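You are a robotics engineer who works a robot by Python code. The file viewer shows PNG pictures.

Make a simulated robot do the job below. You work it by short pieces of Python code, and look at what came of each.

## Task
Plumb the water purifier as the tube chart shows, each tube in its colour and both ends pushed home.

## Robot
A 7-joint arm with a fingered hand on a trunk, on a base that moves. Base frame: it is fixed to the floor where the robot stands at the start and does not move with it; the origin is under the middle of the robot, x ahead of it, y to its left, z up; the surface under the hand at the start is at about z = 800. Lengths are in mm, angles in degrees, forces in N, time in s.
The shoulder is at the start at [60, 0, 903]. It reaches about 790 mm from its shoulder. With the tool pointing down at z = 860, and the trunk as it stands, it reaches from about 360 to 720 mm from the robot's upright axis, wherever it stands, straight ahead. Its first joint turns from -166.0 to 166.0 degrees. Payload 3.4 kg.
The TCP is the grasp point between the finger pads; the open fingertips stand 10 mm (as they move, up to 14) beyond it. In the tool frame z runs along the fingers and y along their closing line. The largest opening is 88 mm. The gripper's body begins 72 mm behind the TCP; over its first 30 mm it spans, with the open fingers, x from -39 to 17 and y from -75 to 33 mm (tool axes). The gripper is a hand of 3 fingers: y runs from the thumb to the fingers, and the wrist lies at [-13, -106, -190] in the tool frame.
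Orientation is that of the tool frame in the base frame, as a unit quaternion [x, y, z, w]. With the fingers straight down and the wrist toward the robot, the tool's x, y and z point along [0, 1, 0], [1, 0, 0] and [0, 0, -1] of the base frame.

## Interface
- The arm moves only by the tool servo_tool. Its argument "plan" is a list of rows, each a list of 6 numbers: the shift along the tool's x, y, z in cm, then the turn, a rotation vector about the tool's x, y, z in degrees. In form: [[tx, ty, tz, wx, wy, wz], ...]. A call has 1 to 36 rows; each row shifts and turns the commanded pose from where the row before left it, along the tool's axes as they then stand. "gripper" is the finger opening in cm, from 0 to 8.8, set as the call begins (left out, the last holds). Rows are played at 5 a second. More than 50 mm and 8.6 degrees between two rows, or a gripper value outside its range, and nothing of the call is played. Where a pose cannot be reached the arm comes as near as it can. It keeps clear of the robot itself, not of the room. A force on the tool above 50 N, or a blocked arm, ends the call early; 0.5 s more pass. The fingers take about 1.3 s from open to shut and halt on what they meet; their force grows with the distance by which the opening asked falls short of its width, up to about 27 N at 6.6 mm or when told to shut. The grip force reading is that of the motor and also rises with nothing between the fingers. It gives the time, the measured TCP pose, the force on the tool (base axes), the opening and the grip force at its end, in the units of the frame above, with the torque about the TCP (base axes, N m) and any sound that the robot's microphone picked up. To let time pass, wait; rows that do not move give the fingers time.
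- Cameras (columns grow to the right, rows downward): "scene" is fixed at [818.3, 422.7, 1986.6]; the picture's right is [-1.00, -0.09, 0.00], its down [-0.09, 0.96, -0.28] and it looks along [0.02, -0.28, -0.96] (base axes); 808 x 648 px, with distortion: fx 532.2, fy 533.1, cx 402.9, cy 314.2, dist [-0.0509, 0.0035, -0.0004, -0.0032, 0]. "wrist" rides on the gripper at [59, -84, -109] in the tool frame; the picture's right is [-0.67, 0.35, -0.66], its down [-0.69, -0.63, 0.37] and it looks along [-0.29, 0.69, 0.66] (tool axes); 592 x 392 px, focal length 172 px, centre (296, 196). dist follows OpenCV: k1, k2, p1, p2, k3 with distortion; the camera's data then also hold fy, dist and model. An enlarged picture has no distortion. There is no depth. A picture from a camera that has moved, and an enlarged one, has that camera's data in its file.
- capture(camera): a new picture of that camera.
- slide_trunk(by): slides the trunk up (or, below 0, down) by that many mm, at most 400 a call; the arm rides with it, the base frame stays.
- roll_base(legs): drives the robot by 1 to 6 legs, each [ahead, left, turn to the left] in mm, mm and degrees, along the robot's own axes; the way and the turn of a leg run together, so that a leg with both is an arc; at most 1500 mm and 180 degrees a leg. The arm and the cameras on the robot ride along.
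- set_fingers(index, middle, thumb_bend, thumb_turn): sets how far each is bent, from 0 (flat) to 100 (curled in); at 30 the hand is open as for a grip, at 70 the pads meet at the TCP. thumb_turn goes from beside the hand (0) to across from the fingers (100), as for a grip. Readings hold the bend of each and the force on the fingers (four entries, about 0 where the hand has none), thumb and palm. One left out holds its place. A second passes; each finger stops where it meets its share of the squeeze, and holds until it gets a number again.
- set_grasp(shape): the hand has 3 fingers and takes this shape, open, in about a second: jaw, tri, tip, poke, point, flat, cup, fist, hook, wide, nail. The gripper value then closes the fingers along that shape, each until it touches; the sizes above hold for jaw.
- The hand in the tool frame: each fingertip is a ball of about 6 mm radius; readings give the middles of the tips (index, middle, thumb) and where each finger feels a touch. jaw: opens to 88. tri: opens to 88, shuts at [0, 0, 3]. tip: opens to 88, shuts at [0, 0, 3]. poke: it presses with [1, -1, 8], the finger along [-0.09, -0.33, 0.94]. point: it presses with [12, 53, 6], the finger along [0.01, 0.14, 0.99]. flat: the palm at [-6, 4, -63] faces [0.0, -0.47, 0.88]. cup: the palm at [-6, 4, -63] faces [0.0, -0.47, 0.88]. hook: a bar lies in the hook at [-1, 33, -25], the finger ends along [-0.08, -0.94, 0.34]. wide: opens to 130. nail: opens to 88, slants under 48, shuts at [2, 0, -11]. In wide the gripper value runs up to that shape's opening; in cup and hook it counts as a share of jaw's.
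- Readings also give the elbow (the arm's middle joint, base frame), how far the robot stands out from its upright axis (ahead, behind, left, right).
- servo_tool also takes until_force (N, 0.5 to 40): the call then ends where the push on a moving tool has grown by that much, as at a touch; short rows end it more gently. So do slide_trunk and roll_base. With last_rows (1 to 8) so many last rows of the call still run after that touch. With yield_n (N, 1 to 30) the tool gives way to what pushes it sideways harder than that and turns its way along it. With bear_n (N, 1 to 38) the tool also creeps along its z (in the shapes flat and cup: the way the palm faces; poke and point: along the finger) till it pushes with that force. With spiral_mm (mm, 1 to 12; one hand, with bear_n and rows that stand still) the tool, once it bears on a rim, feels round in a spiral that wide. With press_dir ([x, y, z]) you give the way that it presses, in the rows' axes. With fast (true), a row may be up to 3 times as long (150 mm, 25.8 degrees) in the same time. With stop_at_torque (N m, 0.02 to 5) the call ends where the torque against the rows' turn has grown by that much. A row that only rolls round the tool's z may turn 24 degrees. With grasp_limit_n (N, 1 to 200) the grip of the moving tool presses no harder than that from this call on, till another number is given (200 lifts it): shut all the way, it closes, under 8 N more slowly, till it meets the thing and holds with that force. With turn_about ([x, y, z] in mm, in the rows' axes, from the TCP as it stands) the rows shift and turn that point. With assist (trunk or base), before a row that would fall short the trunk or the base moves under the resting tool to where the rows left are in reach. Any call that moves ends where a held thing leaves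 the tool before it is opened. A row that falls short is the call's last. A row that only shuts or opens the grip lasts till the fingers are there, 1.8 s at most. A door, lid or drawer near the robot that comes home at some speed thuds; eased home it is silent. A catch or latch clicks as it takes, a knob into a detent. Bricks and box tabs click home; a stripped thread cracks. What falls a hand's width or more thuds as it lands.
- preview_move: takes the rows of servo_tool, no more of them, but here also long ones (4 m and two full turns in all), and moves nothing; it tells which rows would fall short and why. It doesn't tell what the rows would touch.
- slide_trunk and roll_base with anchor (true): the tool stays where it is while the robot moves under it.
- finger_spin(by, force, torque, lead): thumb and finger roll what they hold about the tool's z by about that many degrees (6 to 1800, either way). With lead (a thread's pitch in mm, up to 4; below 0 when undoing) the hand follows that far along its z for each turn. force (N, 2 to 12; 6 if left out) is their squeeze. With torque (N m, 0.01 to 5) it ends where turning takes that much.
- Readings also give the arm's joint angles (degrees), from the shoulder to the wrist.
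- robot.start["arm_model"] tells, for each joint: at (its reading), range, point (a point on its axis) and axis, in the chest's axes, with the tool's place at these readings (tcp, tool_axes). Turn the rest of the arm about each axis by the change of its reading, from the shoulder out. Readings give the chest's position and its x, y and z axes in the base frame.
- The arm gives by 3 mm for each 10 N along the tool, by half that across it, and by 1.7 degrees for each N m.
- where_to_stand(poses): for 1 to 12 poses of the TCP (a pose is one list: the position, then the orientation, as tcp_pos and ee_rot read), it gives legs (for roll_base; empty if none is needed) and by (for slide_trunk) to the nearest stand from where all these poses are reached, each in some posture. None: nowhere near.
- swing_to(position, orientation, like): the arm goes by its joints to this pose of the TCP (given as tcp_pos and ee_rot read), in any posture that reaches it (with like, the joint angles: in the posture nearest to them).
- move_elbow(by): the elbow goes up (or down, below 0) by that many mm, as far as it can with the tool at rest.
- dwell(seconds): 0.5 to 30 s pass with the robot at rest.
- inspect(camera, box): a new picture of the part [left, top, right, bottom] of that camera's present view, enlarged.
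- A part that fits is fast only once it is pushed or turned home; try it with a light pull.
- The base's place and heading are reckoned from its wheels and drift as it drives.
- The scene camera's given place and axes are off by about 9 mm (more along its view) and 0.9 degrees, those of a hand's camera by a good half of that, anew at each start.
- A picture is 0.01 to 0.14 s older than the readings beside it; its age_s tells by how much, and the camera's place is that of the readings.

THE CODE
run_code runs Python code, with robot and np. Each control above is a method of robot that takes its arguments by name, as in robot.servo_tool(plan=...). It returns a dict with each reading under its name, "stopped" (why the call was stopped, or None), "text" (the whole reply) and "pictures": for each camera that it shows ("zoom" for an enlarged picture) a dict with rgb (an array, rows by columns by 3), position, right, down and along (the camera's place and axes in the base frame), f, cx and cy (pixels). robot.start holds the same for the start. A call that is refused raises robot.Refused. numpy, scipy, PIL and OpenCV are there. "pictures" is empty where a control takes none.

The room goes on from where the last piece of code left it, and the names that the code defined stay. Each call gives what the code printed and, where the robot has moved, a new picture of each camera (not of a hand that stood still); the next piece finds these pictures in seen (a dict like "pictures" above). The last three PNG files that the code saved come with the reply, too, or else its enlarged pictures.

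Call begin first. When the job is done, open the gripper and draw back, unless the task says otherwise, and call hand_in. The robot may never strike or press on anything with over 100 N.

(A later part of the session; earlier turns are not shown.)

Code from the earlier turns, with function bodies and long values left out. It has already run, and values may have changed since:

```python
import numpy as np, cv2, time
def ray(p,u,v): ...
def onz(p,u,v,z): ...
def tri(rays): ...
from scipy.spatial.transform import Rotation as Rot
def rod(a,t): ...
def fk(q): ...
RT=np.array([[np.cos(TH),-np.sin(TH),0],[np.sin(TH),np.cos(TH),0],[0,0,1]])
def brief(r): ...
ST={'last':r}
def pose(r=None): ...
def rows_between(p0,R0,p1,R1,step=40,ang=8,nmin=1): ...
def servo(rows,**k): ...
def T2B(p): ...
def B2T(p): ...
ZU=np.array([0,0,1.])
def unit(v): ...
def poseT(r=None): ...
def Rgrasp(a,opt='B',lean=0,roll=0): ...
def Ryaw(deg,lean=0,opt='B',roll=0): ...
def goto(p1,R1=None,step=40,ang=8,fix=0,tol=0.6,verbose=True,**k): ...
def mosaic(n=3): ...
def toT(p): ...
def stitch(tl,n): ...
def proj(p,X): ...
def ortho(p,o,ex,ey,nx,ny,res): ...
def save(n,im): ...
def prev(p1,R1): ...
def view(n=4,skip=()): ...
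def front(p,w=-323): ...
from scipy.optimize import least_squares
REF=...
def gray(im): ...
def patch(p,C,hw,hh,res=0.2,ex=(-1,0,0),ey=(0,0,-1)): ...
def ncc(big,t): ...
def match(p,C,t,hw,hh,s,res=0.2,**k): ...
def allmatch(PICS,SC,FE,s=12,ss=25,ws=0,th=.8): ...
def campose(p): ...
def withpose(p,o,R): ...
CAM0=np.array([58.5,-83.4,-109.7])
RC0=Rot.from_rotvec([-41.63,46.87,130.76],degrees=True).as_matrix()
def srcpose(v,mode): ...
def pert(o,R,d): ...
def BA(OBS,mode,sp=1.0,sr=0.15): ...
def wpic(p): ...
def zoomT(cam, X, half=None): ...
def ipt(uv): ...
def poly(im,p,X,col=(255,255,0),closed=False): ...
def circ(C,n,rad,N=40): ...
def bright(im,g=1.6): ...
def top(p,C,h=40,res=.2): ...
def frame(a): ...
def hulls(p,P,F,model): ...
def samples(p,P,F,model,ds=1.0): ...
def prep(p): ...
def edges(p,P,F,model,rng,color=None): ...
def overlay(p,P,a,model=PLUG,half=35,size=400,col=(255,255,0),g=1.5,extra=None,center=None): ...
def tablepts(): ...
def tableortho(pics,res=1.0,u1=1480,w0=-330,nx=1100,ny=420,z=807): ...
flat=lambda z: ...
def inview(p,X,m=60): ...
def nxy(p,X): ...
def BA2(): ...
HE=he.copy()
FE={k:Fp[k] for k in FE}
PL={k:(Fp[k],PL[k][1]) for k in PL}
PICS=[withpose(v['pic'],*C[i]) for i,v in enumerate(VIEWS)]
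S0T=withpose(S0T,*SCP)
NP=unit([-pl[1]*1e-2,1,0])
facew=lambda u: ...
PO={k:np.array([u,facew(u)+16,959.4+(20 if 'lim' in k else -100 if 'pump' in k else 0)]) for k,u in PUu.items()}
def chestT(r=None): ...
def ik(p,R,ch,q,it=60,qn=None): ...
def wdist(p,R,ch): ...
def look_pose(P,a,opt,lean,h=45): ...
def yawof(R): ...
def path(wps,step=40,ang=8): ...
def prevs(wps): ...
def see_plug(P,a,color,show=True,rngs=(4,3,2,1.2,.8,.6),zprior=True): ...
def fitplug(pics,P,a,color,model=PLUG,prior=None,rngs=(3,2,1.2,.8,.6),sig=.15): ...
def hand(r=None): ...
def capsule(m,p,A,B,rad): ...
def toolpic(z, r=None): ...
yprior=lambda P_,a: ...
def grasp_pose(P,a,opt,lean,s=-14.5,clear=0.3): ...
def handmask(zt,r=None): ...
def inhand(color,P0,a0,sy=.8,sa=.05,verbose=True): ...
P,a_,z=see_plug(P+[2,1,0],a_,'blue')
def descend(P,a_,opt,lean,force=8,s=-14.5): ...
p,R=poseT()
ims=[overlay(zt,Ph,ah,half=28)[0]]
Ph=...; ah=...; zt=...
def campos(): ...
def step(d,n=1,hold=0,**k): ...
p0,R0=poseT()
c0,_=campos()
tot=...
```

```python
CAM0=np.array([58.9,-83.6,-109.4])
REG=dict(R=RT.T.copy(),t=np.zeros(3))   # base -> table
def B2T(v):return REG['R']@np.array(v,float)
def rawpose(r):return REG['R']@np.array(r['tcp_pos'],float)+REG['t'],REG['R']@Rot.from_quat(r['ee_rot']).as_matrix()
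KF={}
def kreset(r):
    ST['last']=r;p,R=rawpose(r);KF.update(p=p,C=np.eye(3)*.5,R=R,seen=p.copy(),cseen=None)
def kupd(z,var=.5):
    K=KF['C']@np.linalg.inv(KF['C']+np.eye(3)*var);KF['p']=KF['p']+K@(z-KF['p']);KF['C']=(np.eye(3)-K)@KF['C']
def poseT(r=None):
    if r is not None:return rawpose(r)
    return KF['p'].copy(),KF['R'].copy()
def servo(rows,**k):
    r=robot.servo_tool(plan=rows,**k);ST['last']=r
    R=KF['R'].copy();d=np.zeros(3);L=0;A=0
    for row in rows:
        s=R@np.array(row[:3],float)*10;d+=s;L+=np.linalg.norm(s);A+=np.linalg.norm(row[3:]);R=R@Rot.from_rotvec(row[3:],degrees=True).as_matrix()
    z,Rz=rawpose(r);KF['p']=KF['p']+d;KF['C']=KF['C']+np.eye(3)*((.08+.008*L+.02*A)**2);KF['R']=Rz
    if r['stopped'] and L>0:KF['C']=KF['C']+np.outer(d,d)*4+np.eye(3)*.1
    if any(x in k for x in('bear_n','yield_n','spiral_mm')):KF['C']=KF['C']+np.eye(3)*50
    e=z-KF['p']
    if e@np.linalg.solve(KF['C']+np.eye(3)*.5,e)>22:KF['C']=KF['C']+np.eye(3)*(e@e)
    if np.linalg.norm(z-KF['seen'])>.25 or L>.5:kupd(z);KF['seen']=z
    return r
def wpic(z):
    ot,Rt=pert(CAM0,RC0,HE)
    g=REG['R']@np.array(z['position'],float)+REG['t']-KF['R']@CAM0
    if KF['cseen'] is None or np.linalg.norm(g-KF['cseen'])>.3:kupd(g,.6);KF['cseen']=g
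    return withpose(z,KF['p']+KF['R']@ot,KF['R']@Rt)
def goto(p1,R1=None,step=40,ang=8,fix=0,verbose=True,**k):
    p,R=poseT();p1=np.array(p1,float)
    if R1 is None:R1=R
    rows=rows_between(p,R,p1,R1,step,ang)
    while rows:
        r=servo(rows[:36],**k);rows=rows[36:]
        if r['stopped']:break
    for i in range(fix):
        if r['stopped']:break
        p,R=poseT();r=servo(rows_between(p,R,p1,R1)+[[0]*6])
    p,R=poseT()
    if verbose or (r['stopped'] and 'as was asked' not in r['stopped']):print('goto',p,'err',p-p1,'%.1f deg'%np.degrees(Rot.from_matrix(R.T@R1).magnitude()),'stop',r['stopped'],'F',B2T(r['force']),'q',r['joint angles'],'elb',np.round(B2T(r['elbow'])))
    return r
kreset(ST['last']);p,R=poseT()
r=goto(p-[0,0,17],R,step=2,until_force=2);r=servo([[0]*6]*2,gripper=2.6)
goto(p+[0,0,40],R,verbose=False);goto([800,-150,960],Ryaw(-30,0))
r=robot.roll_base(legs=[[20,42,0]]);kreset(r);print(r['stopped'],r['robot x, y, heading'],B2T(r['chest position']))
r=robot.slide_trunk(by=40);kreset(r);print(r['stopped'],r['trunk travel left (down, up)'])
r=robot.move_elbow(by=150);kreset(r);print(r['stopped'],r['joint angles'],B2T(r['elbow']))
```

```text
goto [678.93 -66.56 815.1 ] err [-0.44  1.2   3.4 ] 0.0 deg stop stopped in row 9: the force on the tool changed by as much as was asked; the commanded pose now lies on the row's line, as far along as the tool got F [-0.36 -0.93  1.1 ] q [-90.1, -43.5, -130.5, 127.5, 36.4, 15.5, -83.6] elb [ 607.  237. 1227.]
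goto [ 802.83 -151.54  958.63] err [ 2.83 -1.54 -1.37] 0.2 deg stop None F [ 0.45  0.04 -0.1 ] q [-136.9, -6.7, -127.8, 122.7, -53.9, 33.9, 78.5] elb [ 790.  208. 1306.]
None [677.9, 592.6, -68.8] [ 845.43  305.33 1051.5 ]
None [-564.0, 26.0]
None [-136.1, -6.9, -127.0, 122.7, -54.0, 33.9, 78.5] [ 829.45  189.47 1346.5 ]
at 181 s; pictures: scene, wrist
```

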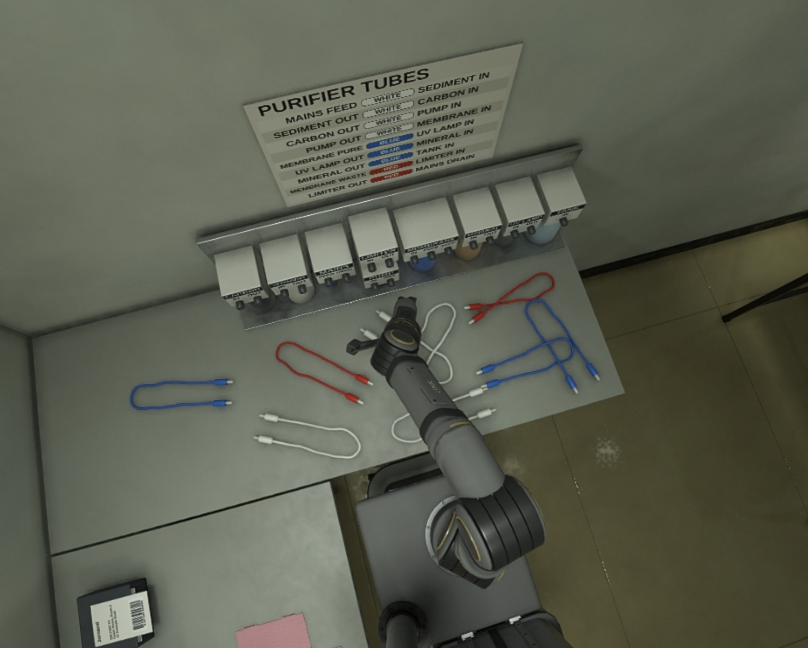

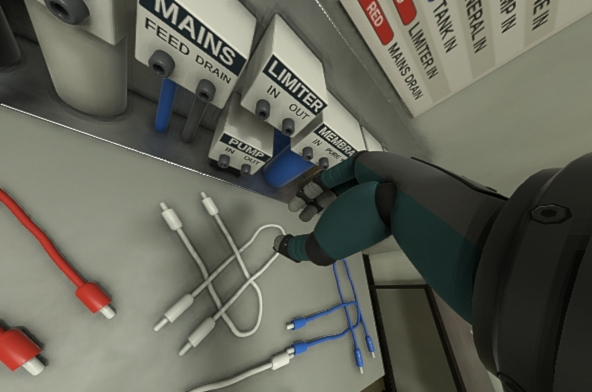

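```python
def swing(p,R,like=None):
    pb=REG['R'].T@(np.array(p,float)-REG['t']);qb=Rot.from_matrix(REG['R'].T@R).as_quat()
    k=dict(like=[float(x) for x in like]) if like is not None else {}
    r=robot.swing_to(position=[float(x) for x in pb],orientation=[float(x) for x in qb],**k);kreset(r)
    print('swing',poseT()[0],r['stopped'],r['joint angles'],'elb',np.round(B2T(r['elbow'])));return r
def chestT(r=None):
    r=r or ST['last'];return B2T(r['chest position'])+REG['t'],REG['R']@np.array(r['chest axes']).T
tgt=(np.array([820,-140,960.]),Ryaw(-10,0))
q,e=ik(*tgt,chestT(),[0,5,0,125,0,20,0]);print(q,e)
swing(*tgt,like=q)
TM={k:gray(patch(PICS[REF[k]],FE[k],17,18)) for k in FE}
def labelobs(keys,s=6,half=75,th=.85):
    z=zoomT('wrist',np.mean([FE[k] for k in keys],0),half);out=[]
    for k in FE:
        if not inview(z,FE[k],30):continue
        sc,xy,X=match(z,FE[k],TM[k],17,18,s)
        if sc>th:out.append((k,campose(z),xy));print(k,'%.2f'%sc,X-FE[k],end=' | ')
    print();return out
LO=labelobs(['drain','lim_in','pump_in'],half=110)
goto([1010,-130,930],Ryaw(0),fix=1);LO+=labelobs(['sed_in','sed_out'],half=130)
goto([620,-130,930],Ryaw(0),fix=1);LO+=labelobs(['waste','min_in'],half=120)
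def regfit(LO):
    c0=np.array([800,-300,0])
    def T(x):R=rod(ZU,np.radians(x[3]));return R,x[:3]+c0-R@c0
    def res(x):
        R,t=T(x);e=[]
        for k,(o,Rc),xy in LO:
            X=(R@Rc).T@(FE[k]-(R@o+t));e+=list((X[:2]/X[2]-xy)*X[2]/.5)
        return np.r_[e,x/[5,5,.5,.5]]
    s=least_squares(res,np.zeros(4),loss='soft_l1');print('reg',s.x,'rms',.5*np.sqrt((s.fun[:-4]**2).mean()));return T(s.x)
dR,dt=regfit(LO)
```

```text
[ -1.74   1.16  -5.98 135.24 -26.76   7.6   31.38] 0
swing [ 820.27 -140.33  959.3 ] None [-24.8, 1.3, -28.9, 135.1, -26.4, 7.6, 31.6] elb [ 847.  202. 1350.]
drain 0.97 [-0.65  0.   -0.73] | lim_in 0.99 [-0.75  0.   -0.71] | lim_out 0.99 [-0.8   0.   -0.72] | pump_in 0.99 [-0.7   0.   -0.91] | mem_in 0.97 [-0.91  0.   -0.72] | 
goto [1009.37 -129.98  930.24] err [-0.63  0.02  0.24] 0.2 deg stop None F [ 0.2   0.24 -0.4 ] q [-48.5, 12.2, -20.3, 129.1, -64.0, 14.7, 89.6] elb [ 900.  177. 1338.]
carbon_out 0.99 [ 0.03  0.   -0.68] | sed_in 0.99 [-0.17  0.   -0.64] | sed_out 0.98 [-0.29  0.   -0.59] | feed 0.98 [-0.53  0.   -0.54] | 
goto [ 619.73 -129.95  929.56] err [-0.27  0.05 -0.44] 0.2 deg stop None F [ 0.56 -0.22  0.4 ] q [0.6, 27.5, -46.1, 116.9, -98.6, -41.3, 76.9] elb [ 820.  103. 1310.]
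waste 0.99 [-0.06  0.   -0.98] | min_in 0.99 [-0.27  0.   -0.99] | min_out 0.98 [-0.31  0.   -1.  ] | 
reg [ 0.33 -1.03  0.54  0.12] rms 0.22037703422078428
at 192 s; pictures: scene, wrist, 384_zoom.png, 388_zoom.png, 392_zoom.png
```

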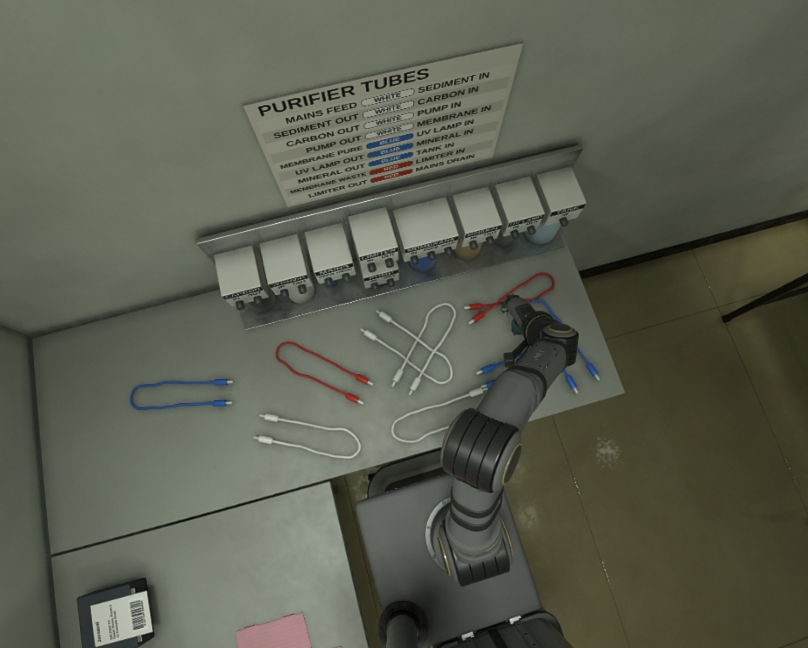

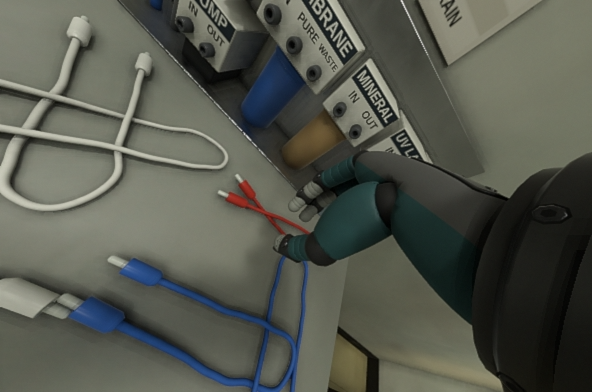

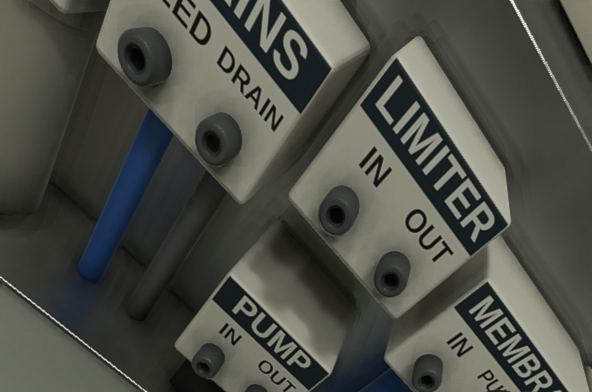

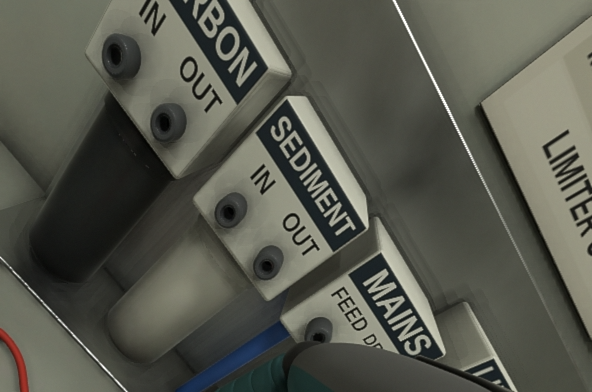

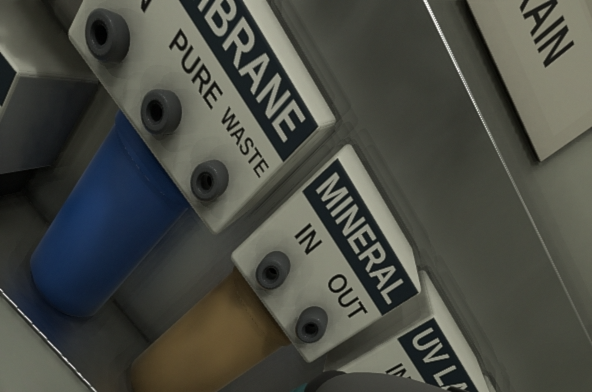

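```python
REG['R']=dR@REG['R'];REG['t']=dR@REG['t']+dt;kreset(ST['last'])
def scene_plug(tip,rear,color,z=807,show=True):
    T_=onz(S0T,*tip,z);Q=onz(S0T,*rear,z);a=unit(T_-Q);P=(T_+Q)/2+a*8.5
    zs=zoomT('scene',P-8*a);best=None
    for ds in (0,-3,3):
        for dl in (0,-3,3):
            P1,a1,q=fitplug([zs],P+a*ds+np.cross(ZU,a)*dl,a,color,prior=flat(z),rngs=(3,2,1.2,.8))
            if best is None or q[0]>best[2][0]:best=(P1,a1,q)
    P1,a1,q=best;print('scene plug',P1,'yaw %.0f'%np.degrees(np.arctan2(a1[1],a1[0])),q)
    if show:save('sp',overlay(zs,P1,a1,half=60,size=360)[0])
    return P1,a1
P,a_=scene_plug((410,395),(418,376),'white')
lp=look_pose(P,a_,'B',13);gp=grasp_pose(P,a_,'B',13)
q,e=ik(np.array([820,-110,930.]),lp[1],chestT(),[-10,20,-20,115,60,60,-100]);print(q,e)
swing([820,-110,930],lp[1],q)
print(prevs([lp,gp,(gp[0]+[0,0,150],gp[1]),([850,-150,1080],Ryaw(-20,20)),(PO['feed']+NP*60,Rgrasp(-NP,'B',20)),(PO['feed']+NP*12,Rgrasp(-NP,'B',20))]))
r=goto(*lp,fix=1)
P,a_,z=see_plug(P,a_,'white')
```

```text
scene plug [854.39 -68.98 807.  ] yaw 45 (50, 67)
[  -0.81   21.24  -26.74  120.52   62.3    57.19 -107.79] 0
swing [ 820.69 -109.11  930.64] None [-2.3, 21.5, -28.2, 120.2, 62.3, 57.7, -107.4] elb [ 834.  122. 1321.]
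every row is in reach
goto [829.39 -93.41 857.11] err [ 0.12  0.26 -0.73] 0.2 deg stop None F [0.  0.  0.7] q [2.3, 31.9, -22.7, 123.8, 74.7, 53.1, -123.4] elb [ 829.   83. 1292.]
plug [856.39 -67.86 807.  ] [0.7  0.72 0.01] (51, 60) moved [2.   1.12 0.  ]
at 197 s; pictures: scene, wrist, sp.png, look.png
```

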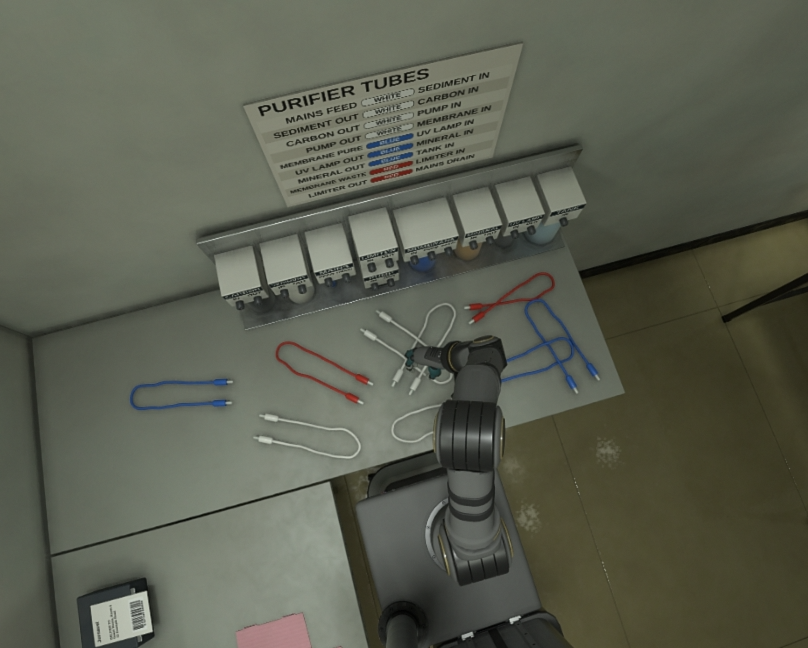

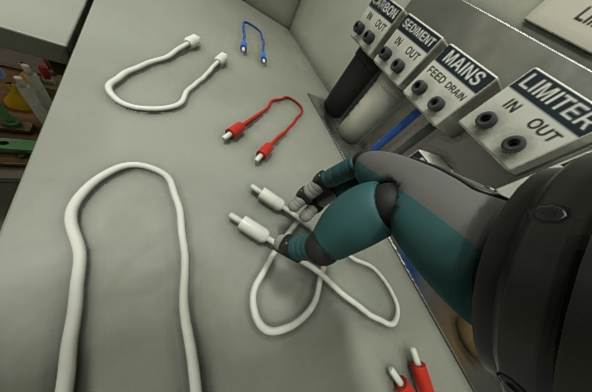

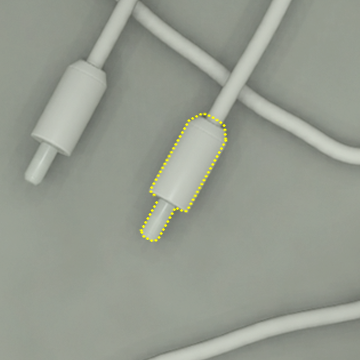

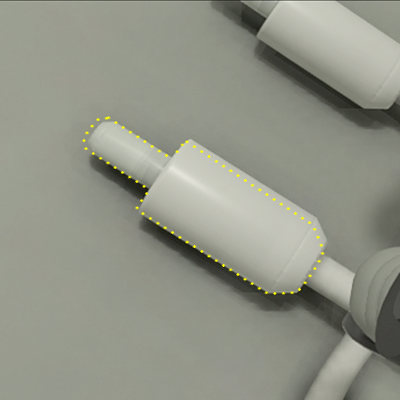

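```python
def descend(P,a_,opt,lean,force=8,s=-14.5,open_=None):
    gp=grasp_pose(P,a_,opt,lean,s)
    goto(gp[0]+[0,0,22],gp[1],verbose=False,**({'gripper':open_} if open_ else {}));goto(gp[0]+[0,0,5],gp[1],verbose=False,step=10)
    r=goto(gp[0]+[0,0,-3],gp[1],step=1.0,until_force=2.0,verbose=False);print('down at',poseT()[0]-gp[0],r['finger forces'],r.get('touch'),bool(r['stopped']))
    if poseT()[0][2]-gp[0][2]>2.5 and max(r['finger forces'])<.4:
        r=goto(gp[0]+[0,0,-1],gp[1],step=1.0,until_force=2.5,verbose=False);print('again',poseT()[0]-gp[0],r['finger forces'])
    r=servo([[0]*6]*3,gripper=0,grasp_limit_n=force);hand()
P=np.array([855.6,-68.3,807])
descend(P,a_,'B',13)
p,R=poseT();Ph,ah=R.T@(P-p),R.T@unit(a_+[0,0,-.1])
r=goto(p+[0,0,20],R,step=7,verbose=False)
Ph,ah,zt=inhand('white',Ph,ah);ims=[overlay(zt,Ph,ah,half=28)[0]]
r=goto([835,-120,930],R,step=15);hand()
Ph,ah,zt=inhand('white',Ph,ah);ims.append(overlay(zt,Ph,ah,half=28)[0])
save('a',np.hstack(ims))
```

```text
down at [ 0.05 -1.08 -0.2 ] [0.1, 1.7, 0.1, 0.0, 0.0, 0.0] [None, [-12.6, 17.4, 9.7], None] True
w 11.0 ff 7.7 [5.4, 3.0, 0.0, 0.0, 7.3, 0.1] tips [[4.9, 8.5, 3.5], [-8.9, 10.4, 2.5], [0.0, -12.7, 2.1]] touch [[4.7, 5.5, 4.0], [-10.2, 6.2, 3.9], [0.5, -8.8, 2.9]] F [0.09 0.5  1.4 ] stop None []
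inhand P [12.21 -1.86  7.85] pitch 14.5 yaw -2.4 mid [-1.81 -1.25  4.22] tip [25.75 -2.46 11.35] y0 -1.6 (37, 40)
goto [ 835.18 -119.77  930.56] err [0.18 0.23 0.56] 0.3 deg stop None F [ 0.51  0.77 -0.1 ] q [-2.7, 22.0, -25.7, 118.9, 62.8, 56.6, -106.3] elb [ 837.  119. 1319.]
w 10.2 ff 7.8 [5.2, 2.3, 0.0, 0.0, 7.1, 0.0] tips [[6.1, 8.9, 3.9], [-8.9, 10.4, 2.5], [0.0, -12.7, 2.1]] touch [[4.5, 4.7, 3.3], [-8.9, 5.6, 1.9], [0.5, -9.7, 2.7]] F [ 0.51  0.77 -0.1 ] stop None []
inhand P [12.35 -1.53  7.98] pitch 12.1 yaw -1.8 mid [-1.82 -1.08  4.93] tip [26.03 -1.96 10.92] y0 -1.6 (41, 45)
at 206 s; pictures: scene, wrist, a.png
```

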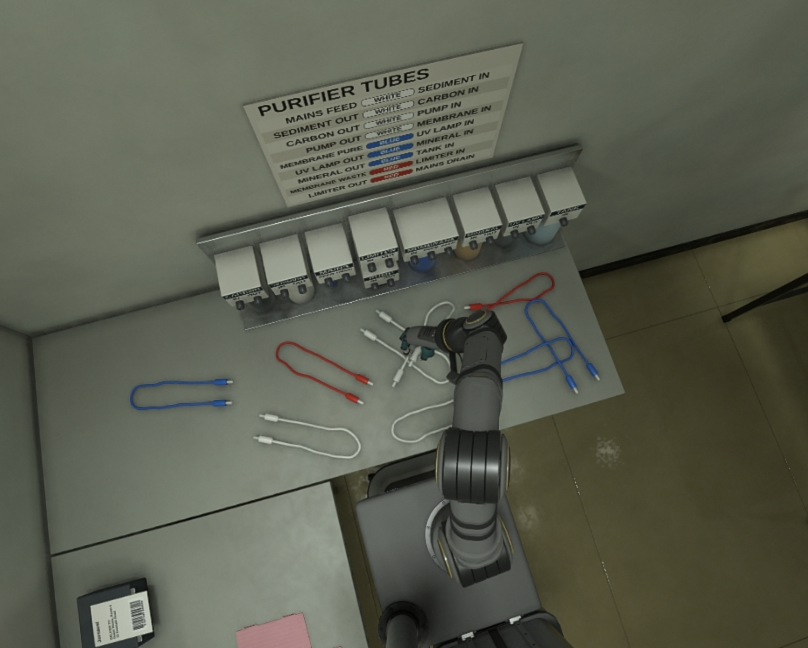

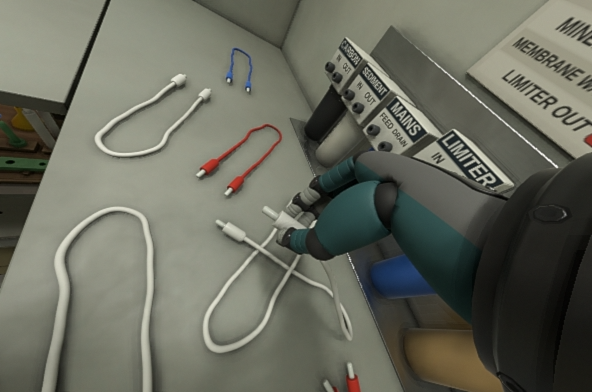

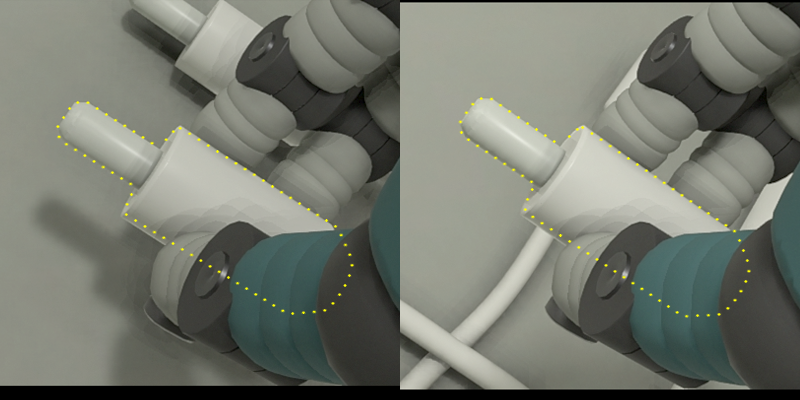

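```python
r=goto([790,-160,1080],Ryaw(20,13),step=15,verbose=False);hand()
r=goto([780,-160,1200],Ryaw(0,13),step=12);hand()
Ph,ah,zt=inhand('white',Ph,ah);save('a',overlay(zt,Ph,ah,half=28)[0])
```

```text
goto [ 811.19 -141.04 1009.84] err [ 21.19  18.96 -70.16] 11.6 deg stop stopped in row 8: the held thing left the tool; the commanded pose is now the measured one F [ 0.5  -0.09  0.  ] q [-4.5, 10.6, -29.6, 115.8, 54.3, 55.3, -83.8] elb [ 834.  169. 1343.]
w 0.0 ff 3.2 [0.0, 0.1, 0.0, 0.0, 0.1, 0.0] tips [[5.4, 2.8, 3.4], [-9.0, 3.6, 4.0], [-0.2, -6.9, 3.7]] touch None F [ 0.5  -0.09  0.  ] stop stopped in row 8: the held thing left the tool; the commanded pose is now the measured one ['heard: thud']
goto [ 780.47 -160.45 1201.69] err [ 0.47 -0.45  1.69] 0.5 deg stop None F [-0.5   0.09 -0.5 ] q [-6.0, -5.8, -25.9, 96.0, 23.1, 58.8, -22.9] elb [ 830.  241. 1355.]
w 0.0 ff 8.2 [0.1, 0.1, 0.0, 0.0, 0.0, 0.0] tips [[5.5, 0.6, 3.1], [-9.4, 1.8, 1.3], [-0.9, -3.9, 1.7]] touch None F [-0.5   0.09 -0.5 ] stop None []
inhand P [12.89 -1.87  4.95] pitch 15.3 yaw 0.8 mid [-1.09 -2.06  1.12] tip [26.39 -1.68  8.66] y0 -1.4 (24, 28)
at 215 s; pictures: scene, wrist, a.png
```

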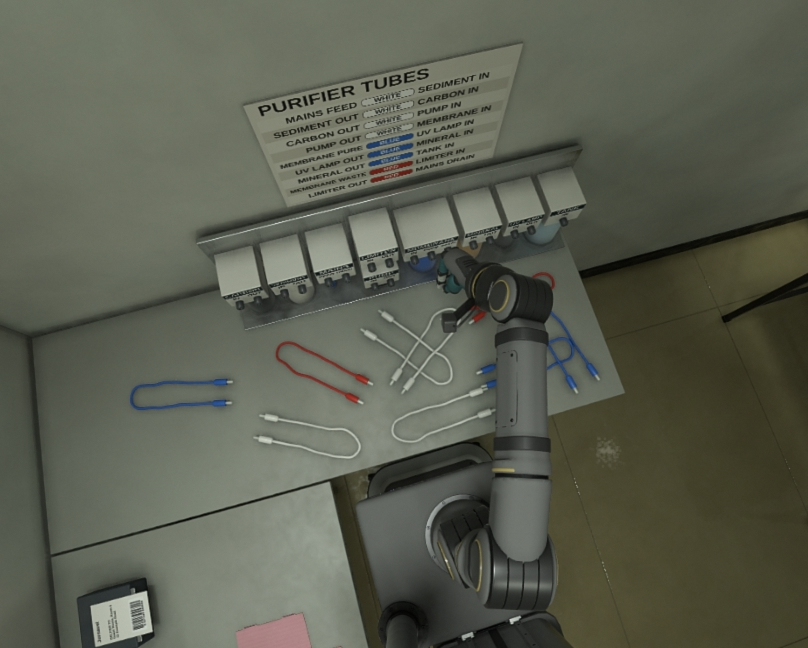

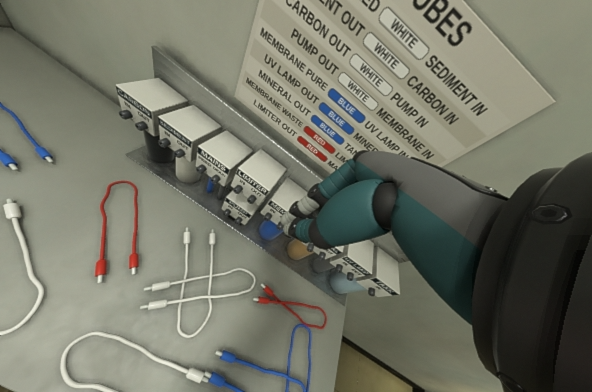

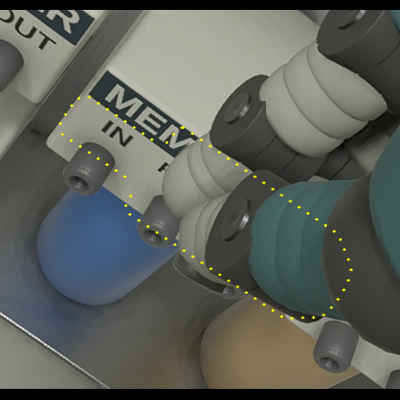

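```python
def wrench(n=16):
    F=[];T=[]
    for i in range(n):
        r=servo([[0]*6]);F.append(r['force']);T.append(r['wrist_torque'])
    Rb=Rot.from_quat(r['ee_rot']).as_matrix()
    return Rb.T@np.mean(F,0),Rb.T@np.mean(T,0)*1000,np.std(T,0)*1000
def must(r):
    if r['stopped'] and 'as was asked' not in r['stopped']:raise RuntimeError(r['stopped'])
    return r
P,a_=PL['R1b']
goto([960,-80,930],Ryaw(-43,0),gripper=2.6,verbose=False);goto(*look_pose(P,a_,'A',0),fix=1)
P,a_,z=see_plug(P,a_,'red')
print('base',wrench())
descend(P,a_,'A',0,force=15)
p0,R0=poseT();Ph,ah=R0.T@(P-p0),R0.T@a_
ims=[]
for h in (20,60,100):
    must(goto(p0+[0,0,h],R0,step=8,verbose=False));print(h,wrench());hand()
    Ph,ah,zt=inhand('red',Ph,ah);ims.append(overlay(zt,Ph,ah,half=32)[0])
save('a',np.hstack(ims))
```

```text
goto [966.4  -66.19 856.24] err [ 0.25 -0.07  0.34] 0.2 deg stop None F [ 0.37 -0.14  0.3 ] q [-4.1, 28.1, 35.8, 133.4, -80.2, 53.0, 147.3] elb [ 876.   99. 1309.]
plug [979.58 -79.04 807.07] [-0.73  0.68 -0.02] (54, 55) moved [-0.17 -0.39  0.07]
base (array([-0.12, -0.09, -0.04]), array([ 0.36, -4.17,  1.89]), array([18.78, 19.32, 14.67]))
down at [ 0.61 -0.36  0.18] [0.1, 0.0, 0.0, 0.1, 1.3, 0.0] [None, None, [3.4, -22.5, 10.0]] True
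w 9.4 ff 14.6 [8.7, 5.8, 0.0, 0.0, 15.1, 0.1] tips [[6.0, 10.1, 2.8], [-8.6, 11.2, 3.4], [0.0, -10.8, 2.0]] touch [[5.8, 6.8, 2.7], [-9.3, 6.9, 2.8], [0.3, -7.8, 2.9]] F [-0.29 -0.75  1.2 ] stop None []
20 (array([0.07, 0.02, 0.27]), array([ 5.24, -2.06, -1.85]), array([14.56, 18.71, 16.29]))
w 8.9 ff 15.2 [8.9, 5.4, 0.1, 0.1, 14.5, 0.1] tips [[4.5, 10.7, 2.8], [-8.6, 11.2, 3.4], [0.1, -11.0, 3.1]] touch [[4.7, 7.0, 3.0], [-9.3, 6.6, 3.1], [-0.1, -7.9, 3.3]] F [ 0.   0.  -0.5] stop None []
inhand P [-18.42   0.17  -0.56] pitch -9.7 yaw 1.4 mid [-4.14 -0.19  1.9 ] tip [-32.22   0.51  -2.93] y0 -0.1 (11, 11)
60 (array([ 0.06, -0.23,  0.11]), array([-12.55,  -4.48,   4.27]), array([24.75, 20.88, 19.99]))
w 8.9 ff 15.3 [9.3, 5.0, 0.0, 0.0, 14.3, 0.0] tips [[4.5, 10.7, 2.8], [-8.6, 11.2, 3.4], [0.1, -11.0, 3.1]] touch [[5.8, 7.6, 3.3], [-9.7, 6.5, 2.5], [-0.2, -8.4, 3.2]] F [0.39 0.17 0.3 ] stop None []
inhand P [-18.66  -0.11  -2.96] pitch -17.5 yaw 0.1 mid [-4.83 -0.12  1.41] tip [-32.01  -0.09  -7.18] y0 -0.1 (6, 7)
100 (array([-0.02, -0.2 , -0.23]), array([ 11.8 , -19.45,   0.61]), array([ 8.08, 18.33, 17.13]))
w 8.9 ff 15.0 [9.1, 5.5, 0.0, 0.0, 14.7, 0.1] tips [[4.5, 10.7, 2.8], [-8.6, 11.2, 3.4], [0.1, -11.0, 3.1]] touch [[4.9, 7.1, 3.1], [-9.1, 6.9, 3.7], [0.4, -7.0, 3.0]] F [-0.39  0.37  0.3 ] stop None []
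inhand P [-19.15  -0.06  -3.73] pitch -19.2 yaw 0.1 mid [-5.45 -0.08  1.03] tip [-32.38  -0.04  -8.33] y0 -0.1 (6, 6)
at 249 s; pictures: scene, wrist, look.png, a.png
```

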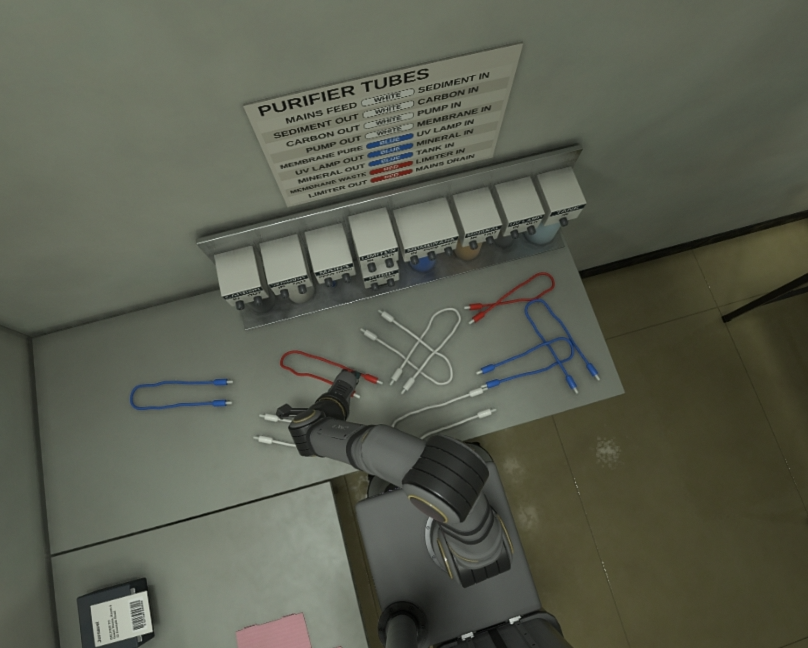

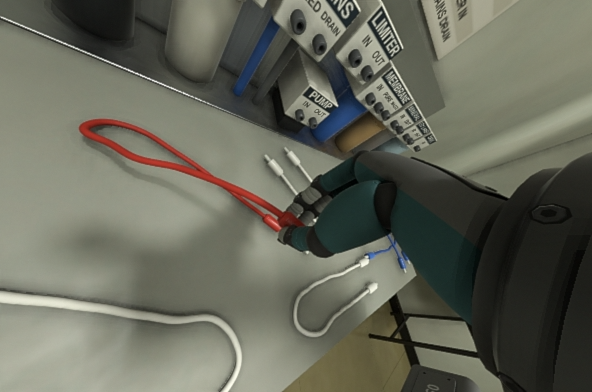

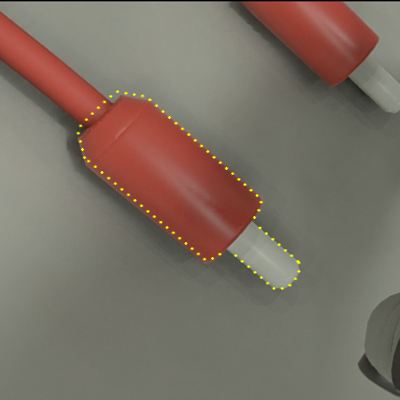

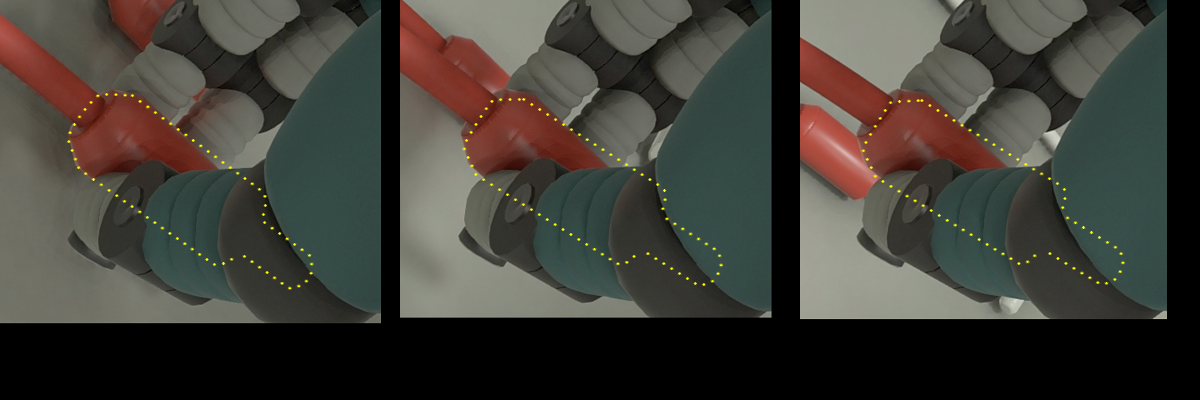

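```python
must(goto(p0+[0,0,152],R0,step=8,verbose=False));print(wrench(10));hand()
Ph2,ah2,zt=inhand('red',Ph,ah,verbose=False)
zs=zoomT('scene',[1040,-150,880],100);zw=zoomT('wrist',[1060,-170,860],170)
save('a',np.hstack([bright(cv2.resize(zs['rgb'],(489,392)),1.3),bright(zw['rgb'],1.3),bright(zt['rgb'][:,100:450],1.3)]))
```

```text
(array([0.01, 0.1 , 0.2 ]), array([ 11.18, -26.  ,   9.95]), array([14.83, 18.44, 16.12]))
w 9.0 ff 15.3 [9.0, 4.5, 0.1, 0.1, 13.4, 0.0] tips [[4.5, 10.7, 2.8], [-9.5, 11.0, 3.4], [0.4, -10.9, 2.4]] touch [[5.6, 6.6, 3.2], [-10.1, 7.2, 2.8], [-0.3, -7.9, 3.8]] F [-0.19  0.61  0.5 ] stop None []
at 256 s; pictures: scene, wrist, a.png
```

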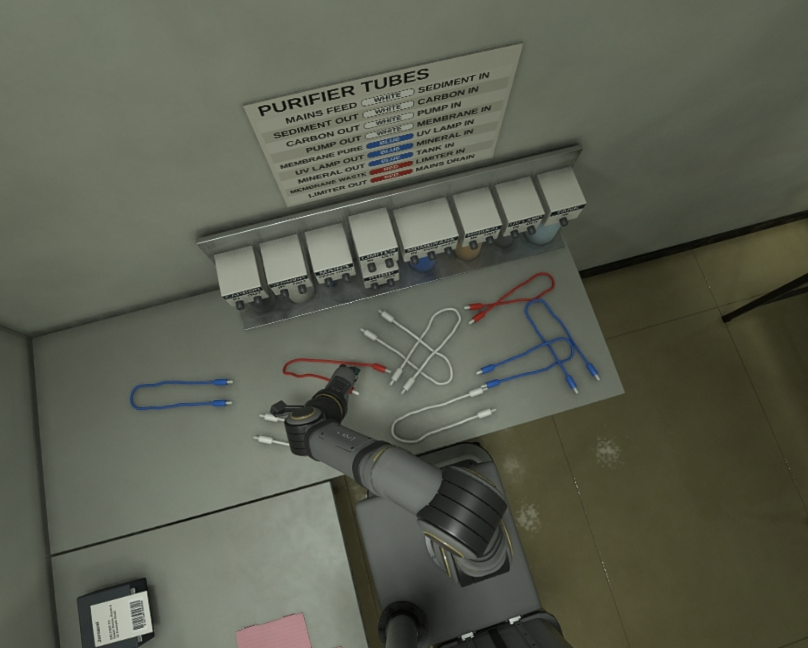

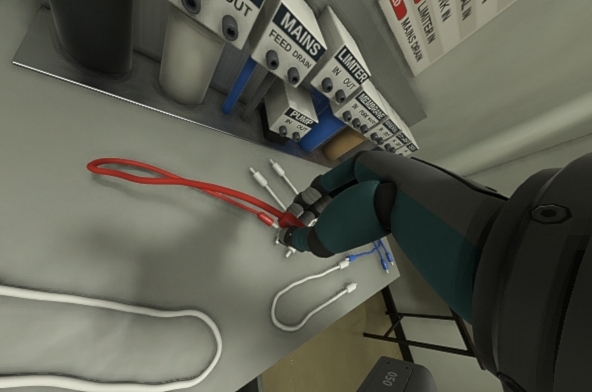

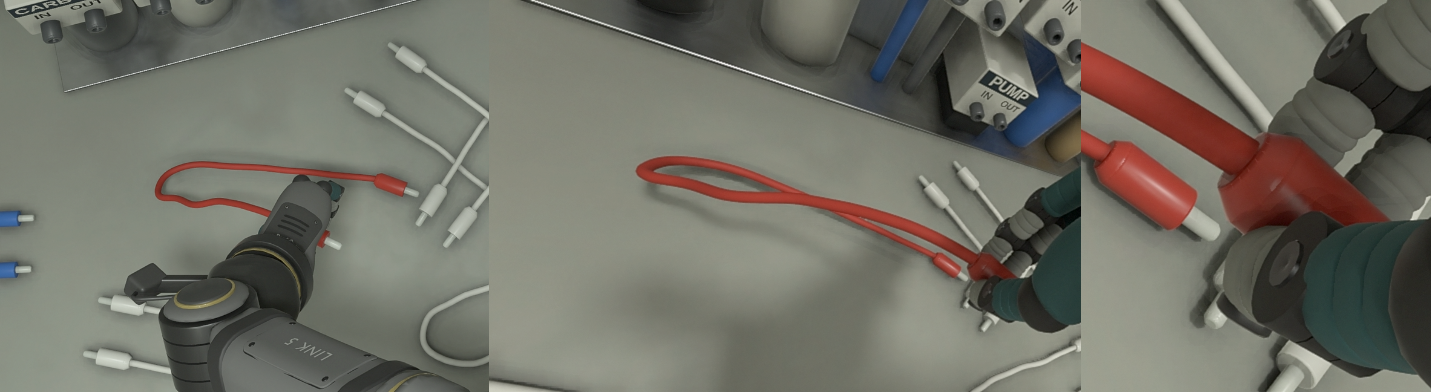

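```python
from scipy.optimize import minimize
class Rod:
    # chain of links; link 0 is the held plug, last link is the free plug. local x runs along the tube away from the held plug
    def __init__(s,side,EI=4500.,wt=0.00025,wp=0.04,mu=.6,leg=182.,gap=50.,n=18):
        L=2*leg+np.pi*gap/2;s.l=np.r_[31,np.full(n,L/n),31,14];s.n=len(s.l)
        sj=np.arange(n+1)*L/n;edges_=np.clip(np.r_[0,(sj[:-1]+sj[1:])/2,L],leg,L-leg)
        turn=np.diff(edges_)/(gap/2)*side
        s.R0=Rot.from_rotvec(np.c_[np.zeros((n+1,2)),turn]).as_matrix();s.k=EI/(L/n);s.q=np.zeros((n+1,3));s.mu=mu
        s.w=np.zeros(s.n+1);s.w[1:n+2]=wt*L/n;s.w[n+1]+=wp/2;s.w[n+2]+=wp/2
        s.rad=np.r_[7,np.full(n,3.2),7,7,3.2];s.prev=None;s.N=np.zeros(s.n+1);s.wall=None;s.end=None
    def fk(s,q,P,R):
        Q=Rot.from_rotvec(q).as_matrix();X=[P,P+R[:,0]*31];Rs=[]
        for i in range(len(q)):
            R=R@s.R0[i];Rs.append(R);R=R@Q[i];X.append(X[-1]+R[:,0]*s.l[i+1])
        X.append(X[-1]+R[:,0]*14);return np.array(X),np.array(Rs),R
    def E(s,x,P,R):
        q=x.reshape(-1,3);X,Rs,Re=s.fk(q,P,R);G=np.zeros_like(X)
        e=.5*s.k*(q**2).sum()+s.w@(X[:,2]-800);G[:,2]+=s.w
        pen=np.maximum(0,800+s.rad-X[:,2]);kc=.05;e+=.5*kc*(pen**2).sum();G[:,2]-=kc*pen;s.Nn=kc*pen
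        if s.wall is not None:
            pw=np.maximum(0,s.wall(X)-X[:,1]);pw[:3]=0;e+=.5*kc*(pw**2).sum();G[:,1]-=kc*pw
        if s.prev is not None:
            d=(X-s.prev)[:,:2];nn=np.sqrt((d**2).sum(1)+1.0);e+=s.mu*(s.N*nn).sum();G[:,:2]+=s.mu*(s.N/nn)[:,None]*d
        if s.end is not None:
            for idx,T_ in zip((-3,-1),s.end):d=X[idx]-T_;e+=.5*.3*d@d;G[idx]+=.3*d
        cg=np.cumsum(G[::-1],0)[::-1];cm=np.cumsum(np.cross(X,G)[::-1],0)[::-1];m=len(q)
        tau=np.einsum('ijk,ij->ik',Rs,cm[2:m+2]-np.cross(X[1:m+1],cg[2:m+2]))
        th=np.linalg.norm(q,axis=1)[:,None]+1e-9;c1=np.cross(q,tau)
        g=tau-(1-np.cos(th))/th**2*c1+(th-np.sin(th))/th**3*np.cross(q,c1)
        s.X=X;return e,(g+s.k*q).ravel()
    def step(s,P,a,roll=0,it=250):
        t=-unit(a);y=unit(np.cross(ZU,t));R=rod(t,np.radians(roll))@np.column_stack([t,y,np.cross(t,y)])
        o=minimize(s.E,s.q.ravel(),args=(np.array(P,float),R),jac=True,method='L-BFGS-B',options=dict(maxiter=it,maxcor=30,ftol=1e-12))
        s.q=o.x.reshape(-1,3);s.E(o.x,np.array(P,float),R);s.prev=s.X.copy();s.N=.5*s.N+.5*s.Nn;s.M=s.k*s.q[0];return s.X
Pb,ab=PL['R1b'];ims=[]
ia=bright(zs['rgb'],1.3);ib=bright(zw['rgb'],1.3);t=time.time()
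for EI,col in ((800,(255,255,0)),(1600,(0,255,255)),(3200,(0,255,0))):
    rd=Rod(-1,EI=EI)
    for h in np.linspace(0,152,10):X=rd.step(Pb+[0,0,h],ab)
    print(EI,X[10],X[-2],rd.M,time.time()-t);poly(ia,zs,X,col);poly(ib,zw,X,col)
save('a',np.hstack([cv2.resize(ia,(489,392),interpolation=cv2.INTER_AREA),ib]))
```

```text
800 [1142.38 -213.04  846.55] [ 929.38 -107.74  806.08] [1.81 8.38 0.44] 1.1846067905426025
1600 [1134.7  -238.    869.95] [ 939.02 -110.64  806.95] [ 3.21 12.33 -0.44] 2.0477137565612793
3200 [1140.66 -253.13  917.64] [ 961.25 -126.94  818.12] [ 4.46 13.14 -0.27] 2.731541633605957
at 256 s; pictures: a.png
```

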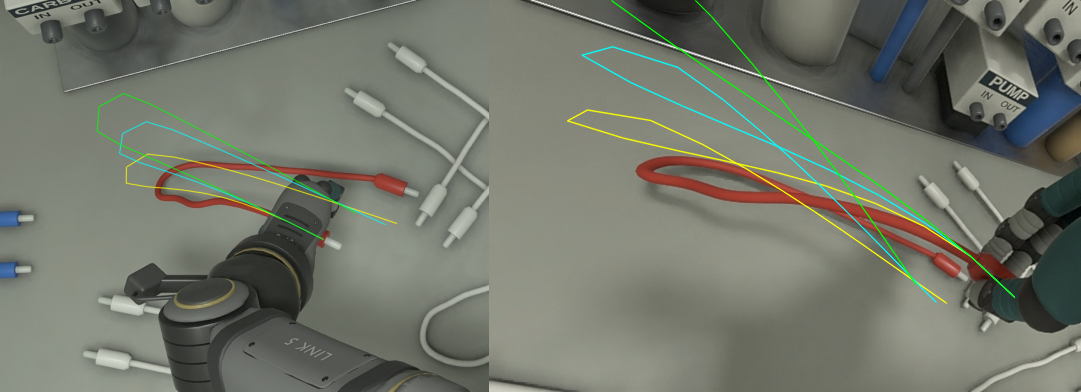

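```python
ia=bright(zs['rgb'],1.3);ib=bright(zw['rgb'],1.3)
for EI,col in ((250,(255,255,0)),(450,(0,255,255))):
    rd=Rod(-1,EI=EI,leg=165,wp=.025)
    for h in np.linspace(0,152,10):X=rd.step(Pb+[0,0,h],ab)
    print(EI,X[10],X[-2],rd.M);poly(ia,zs,X,col);poly(ib,zw,X,col)
save('a',np.hstack([cv2.resize(ia,(489,392),interpolation=cv2.INTER_AREA),ib]))
def dirn(d):return np.array([np.cos(np.radians(d)),np.sin(np.radians(d)),0])
def simpath(side,wps,n=8,**k):
    rd=Rod(side,EI=400,leg=175,wp=.025,**k);rd.wall=lambda X:np.where(X[:,2]>940,-315,-335.)
    for (P0,y0,r0),(P1,y1,r1) in zip(wps[:-1],wps[1:]):
        for t in np.linspace(0,1,n+1)[1:]:X=rd.step(np.array(P0)*(1-t)+np.array(P1)*t,dirn(y0+(y1-y0)*t),r0+(r1-r0)*t)
    a=unit(X[-1]-X[-2]);return rd,X,'plug2 %s yaw %.0f bend %s M %s'%(X[-2].round(),np.degrees(np.arctan2(a[1],a[0])),X[10].round(),rd.M.round(1))
E_=[800,-304,959]
for name,wps in dict(
 straight=[([800,-150,807],270,0),([800,-150,959],270,0),(E_,270,0)],
 fromright=[([500,-250,807],270,0),([500,-270,959],270,0),([800,-280,959],270,0),(E_,270,0)],
 fromleft=[([1100,-250,807],270,0),([1100,-270,959],270,0),([800,-280,959],270,0),(E_,270,0)],
 ccw=[([700,-100,807],150,0),([700,-150,959],150,0),([800,-270,959],270,0),(E_,270,0)],
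 cw=[([900,-100,807],390,0),([900,-150,959],390,0),([800,-270,959],270,0),(E_,270,0)],
 rollp=[([800,-150,807],270,0),([800,-150,959],270,60),(E_,270,60)],
 rollm=[([800,-150,807],270,0),([800,-150,959],270,-60),(E_,270,-60)]).items():
    print(name,simpath(1,wps)[2])
```

```text
250 [1129.23 -175.07  827.83] [ 919.76 -113.23  806.92] [0.6  4.21 0.34]
450 [1129.21 -188.98  838.5 ] [ 921.66 -111.73  806.39] [1.25 6.17 0.37]
straight plug2 [ 659. -210.  807.] yaw -163 bend [ 889. -157.  819.] M [-0.6  6.2 -2.3]
fromright plug2 [ 569. -243.  807.] yaw -155 bend [ 780. -130.  812.] M [-0.4  5.8  1.6]
fromleft plug2 [ 957. -283.  807.] yaw -26 bend [ 785. -137.  814.] M [-1.9  6.2  0.2]
ccw plug2 [713. -52. 807.] yaw 142 bend [ 909. -187.  819.] M [-0.   6.  -3.1]
cw plug2 [ 935. -162.  807.] yaw 19 bend [ 720. -155.  829.] M [-1.8  5.7  2.2]
rollp plug2 [ 654. -207.  807.] yaw -159 bend [ 882. -166.  811.] M [-1.1  2.  -6.8]
rollm plug2 [ 665. -214.  807.] yaw -170 bend [ 892. -154.  825.] M [0.  5.1 3.7]
at 256 s; pictures: a.png
```

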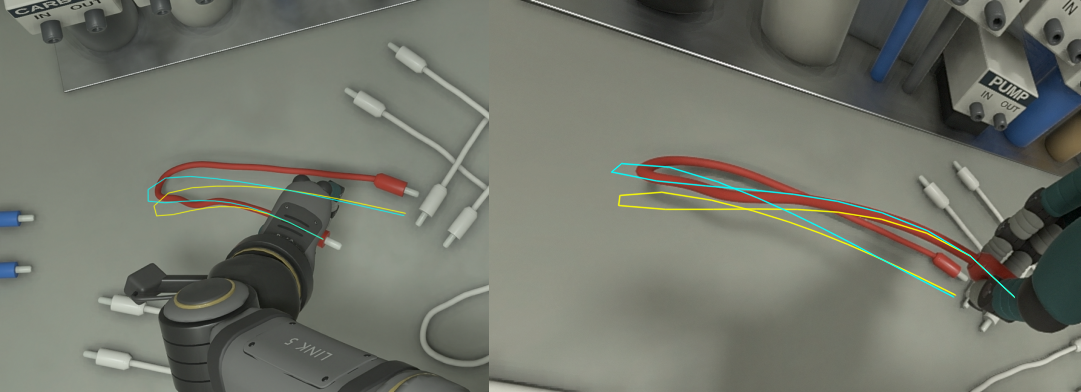

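```python
def putdown(p,R,lift=45):
    must(goto(np.array(p)+[0,0,8],R,step=12,verbose=False));goto(np.array(p)+[0,0,-1],R,step=1.5,until_force=2,verbose=False)
    servo([[0]*6]*2,gripper=2.6);goto(np.array(p)+[0,0,lift],R,verbose=False)
putdown(p0,R0,80)
goto([1000,-40,950],Ryaw(0,0),verbose=False)
P,a_=scene_plug((403,394),(414,376),'white')
lp=look_pose(P,a_,'B',8);gp=grasp_pose(P,a_,'B',8)
q,e=ik(np.array([840,-110,930.]),lp[1],chestT(),[-10,20,-20,115,60,60,-100]);print(q,e)
swing([840,-110,930],lp[1],q)
r=goto(*lp,fix=1)
P,a_,z=see_plug(P,a_,'white')
```

```text
scene plug [869.63 -74.74 807.  ] yaw 35 (52, 73)
[  -5.7    13.23  -25.72  129.92   68.47   42.67 -105.84] 0
swing [ 838.56 -109.46  930.14] None [-2.7, 12.9, -22.5, 129.8, 67.5, 42.0, -105.2] elb [ 838.  158. 1339.]
goto [841.36 -95.12 857.41] err [ 0.2  -0.14  0.29] 0.3 deg stop None F [-0.71  0.38 -0.6 ] q [2.3, 25.3, -17.8, 132.7, 87.3, 40.8, -128.3] elb [ 830.  107. 1313.]
plug [869.61 -74.38 806.95] [0.79 0.61 0.02] (53, 63) moved [-0.03  0.36 -0.05]
at 273 s; pictures: scene, wrist, sp.png, look.png
```

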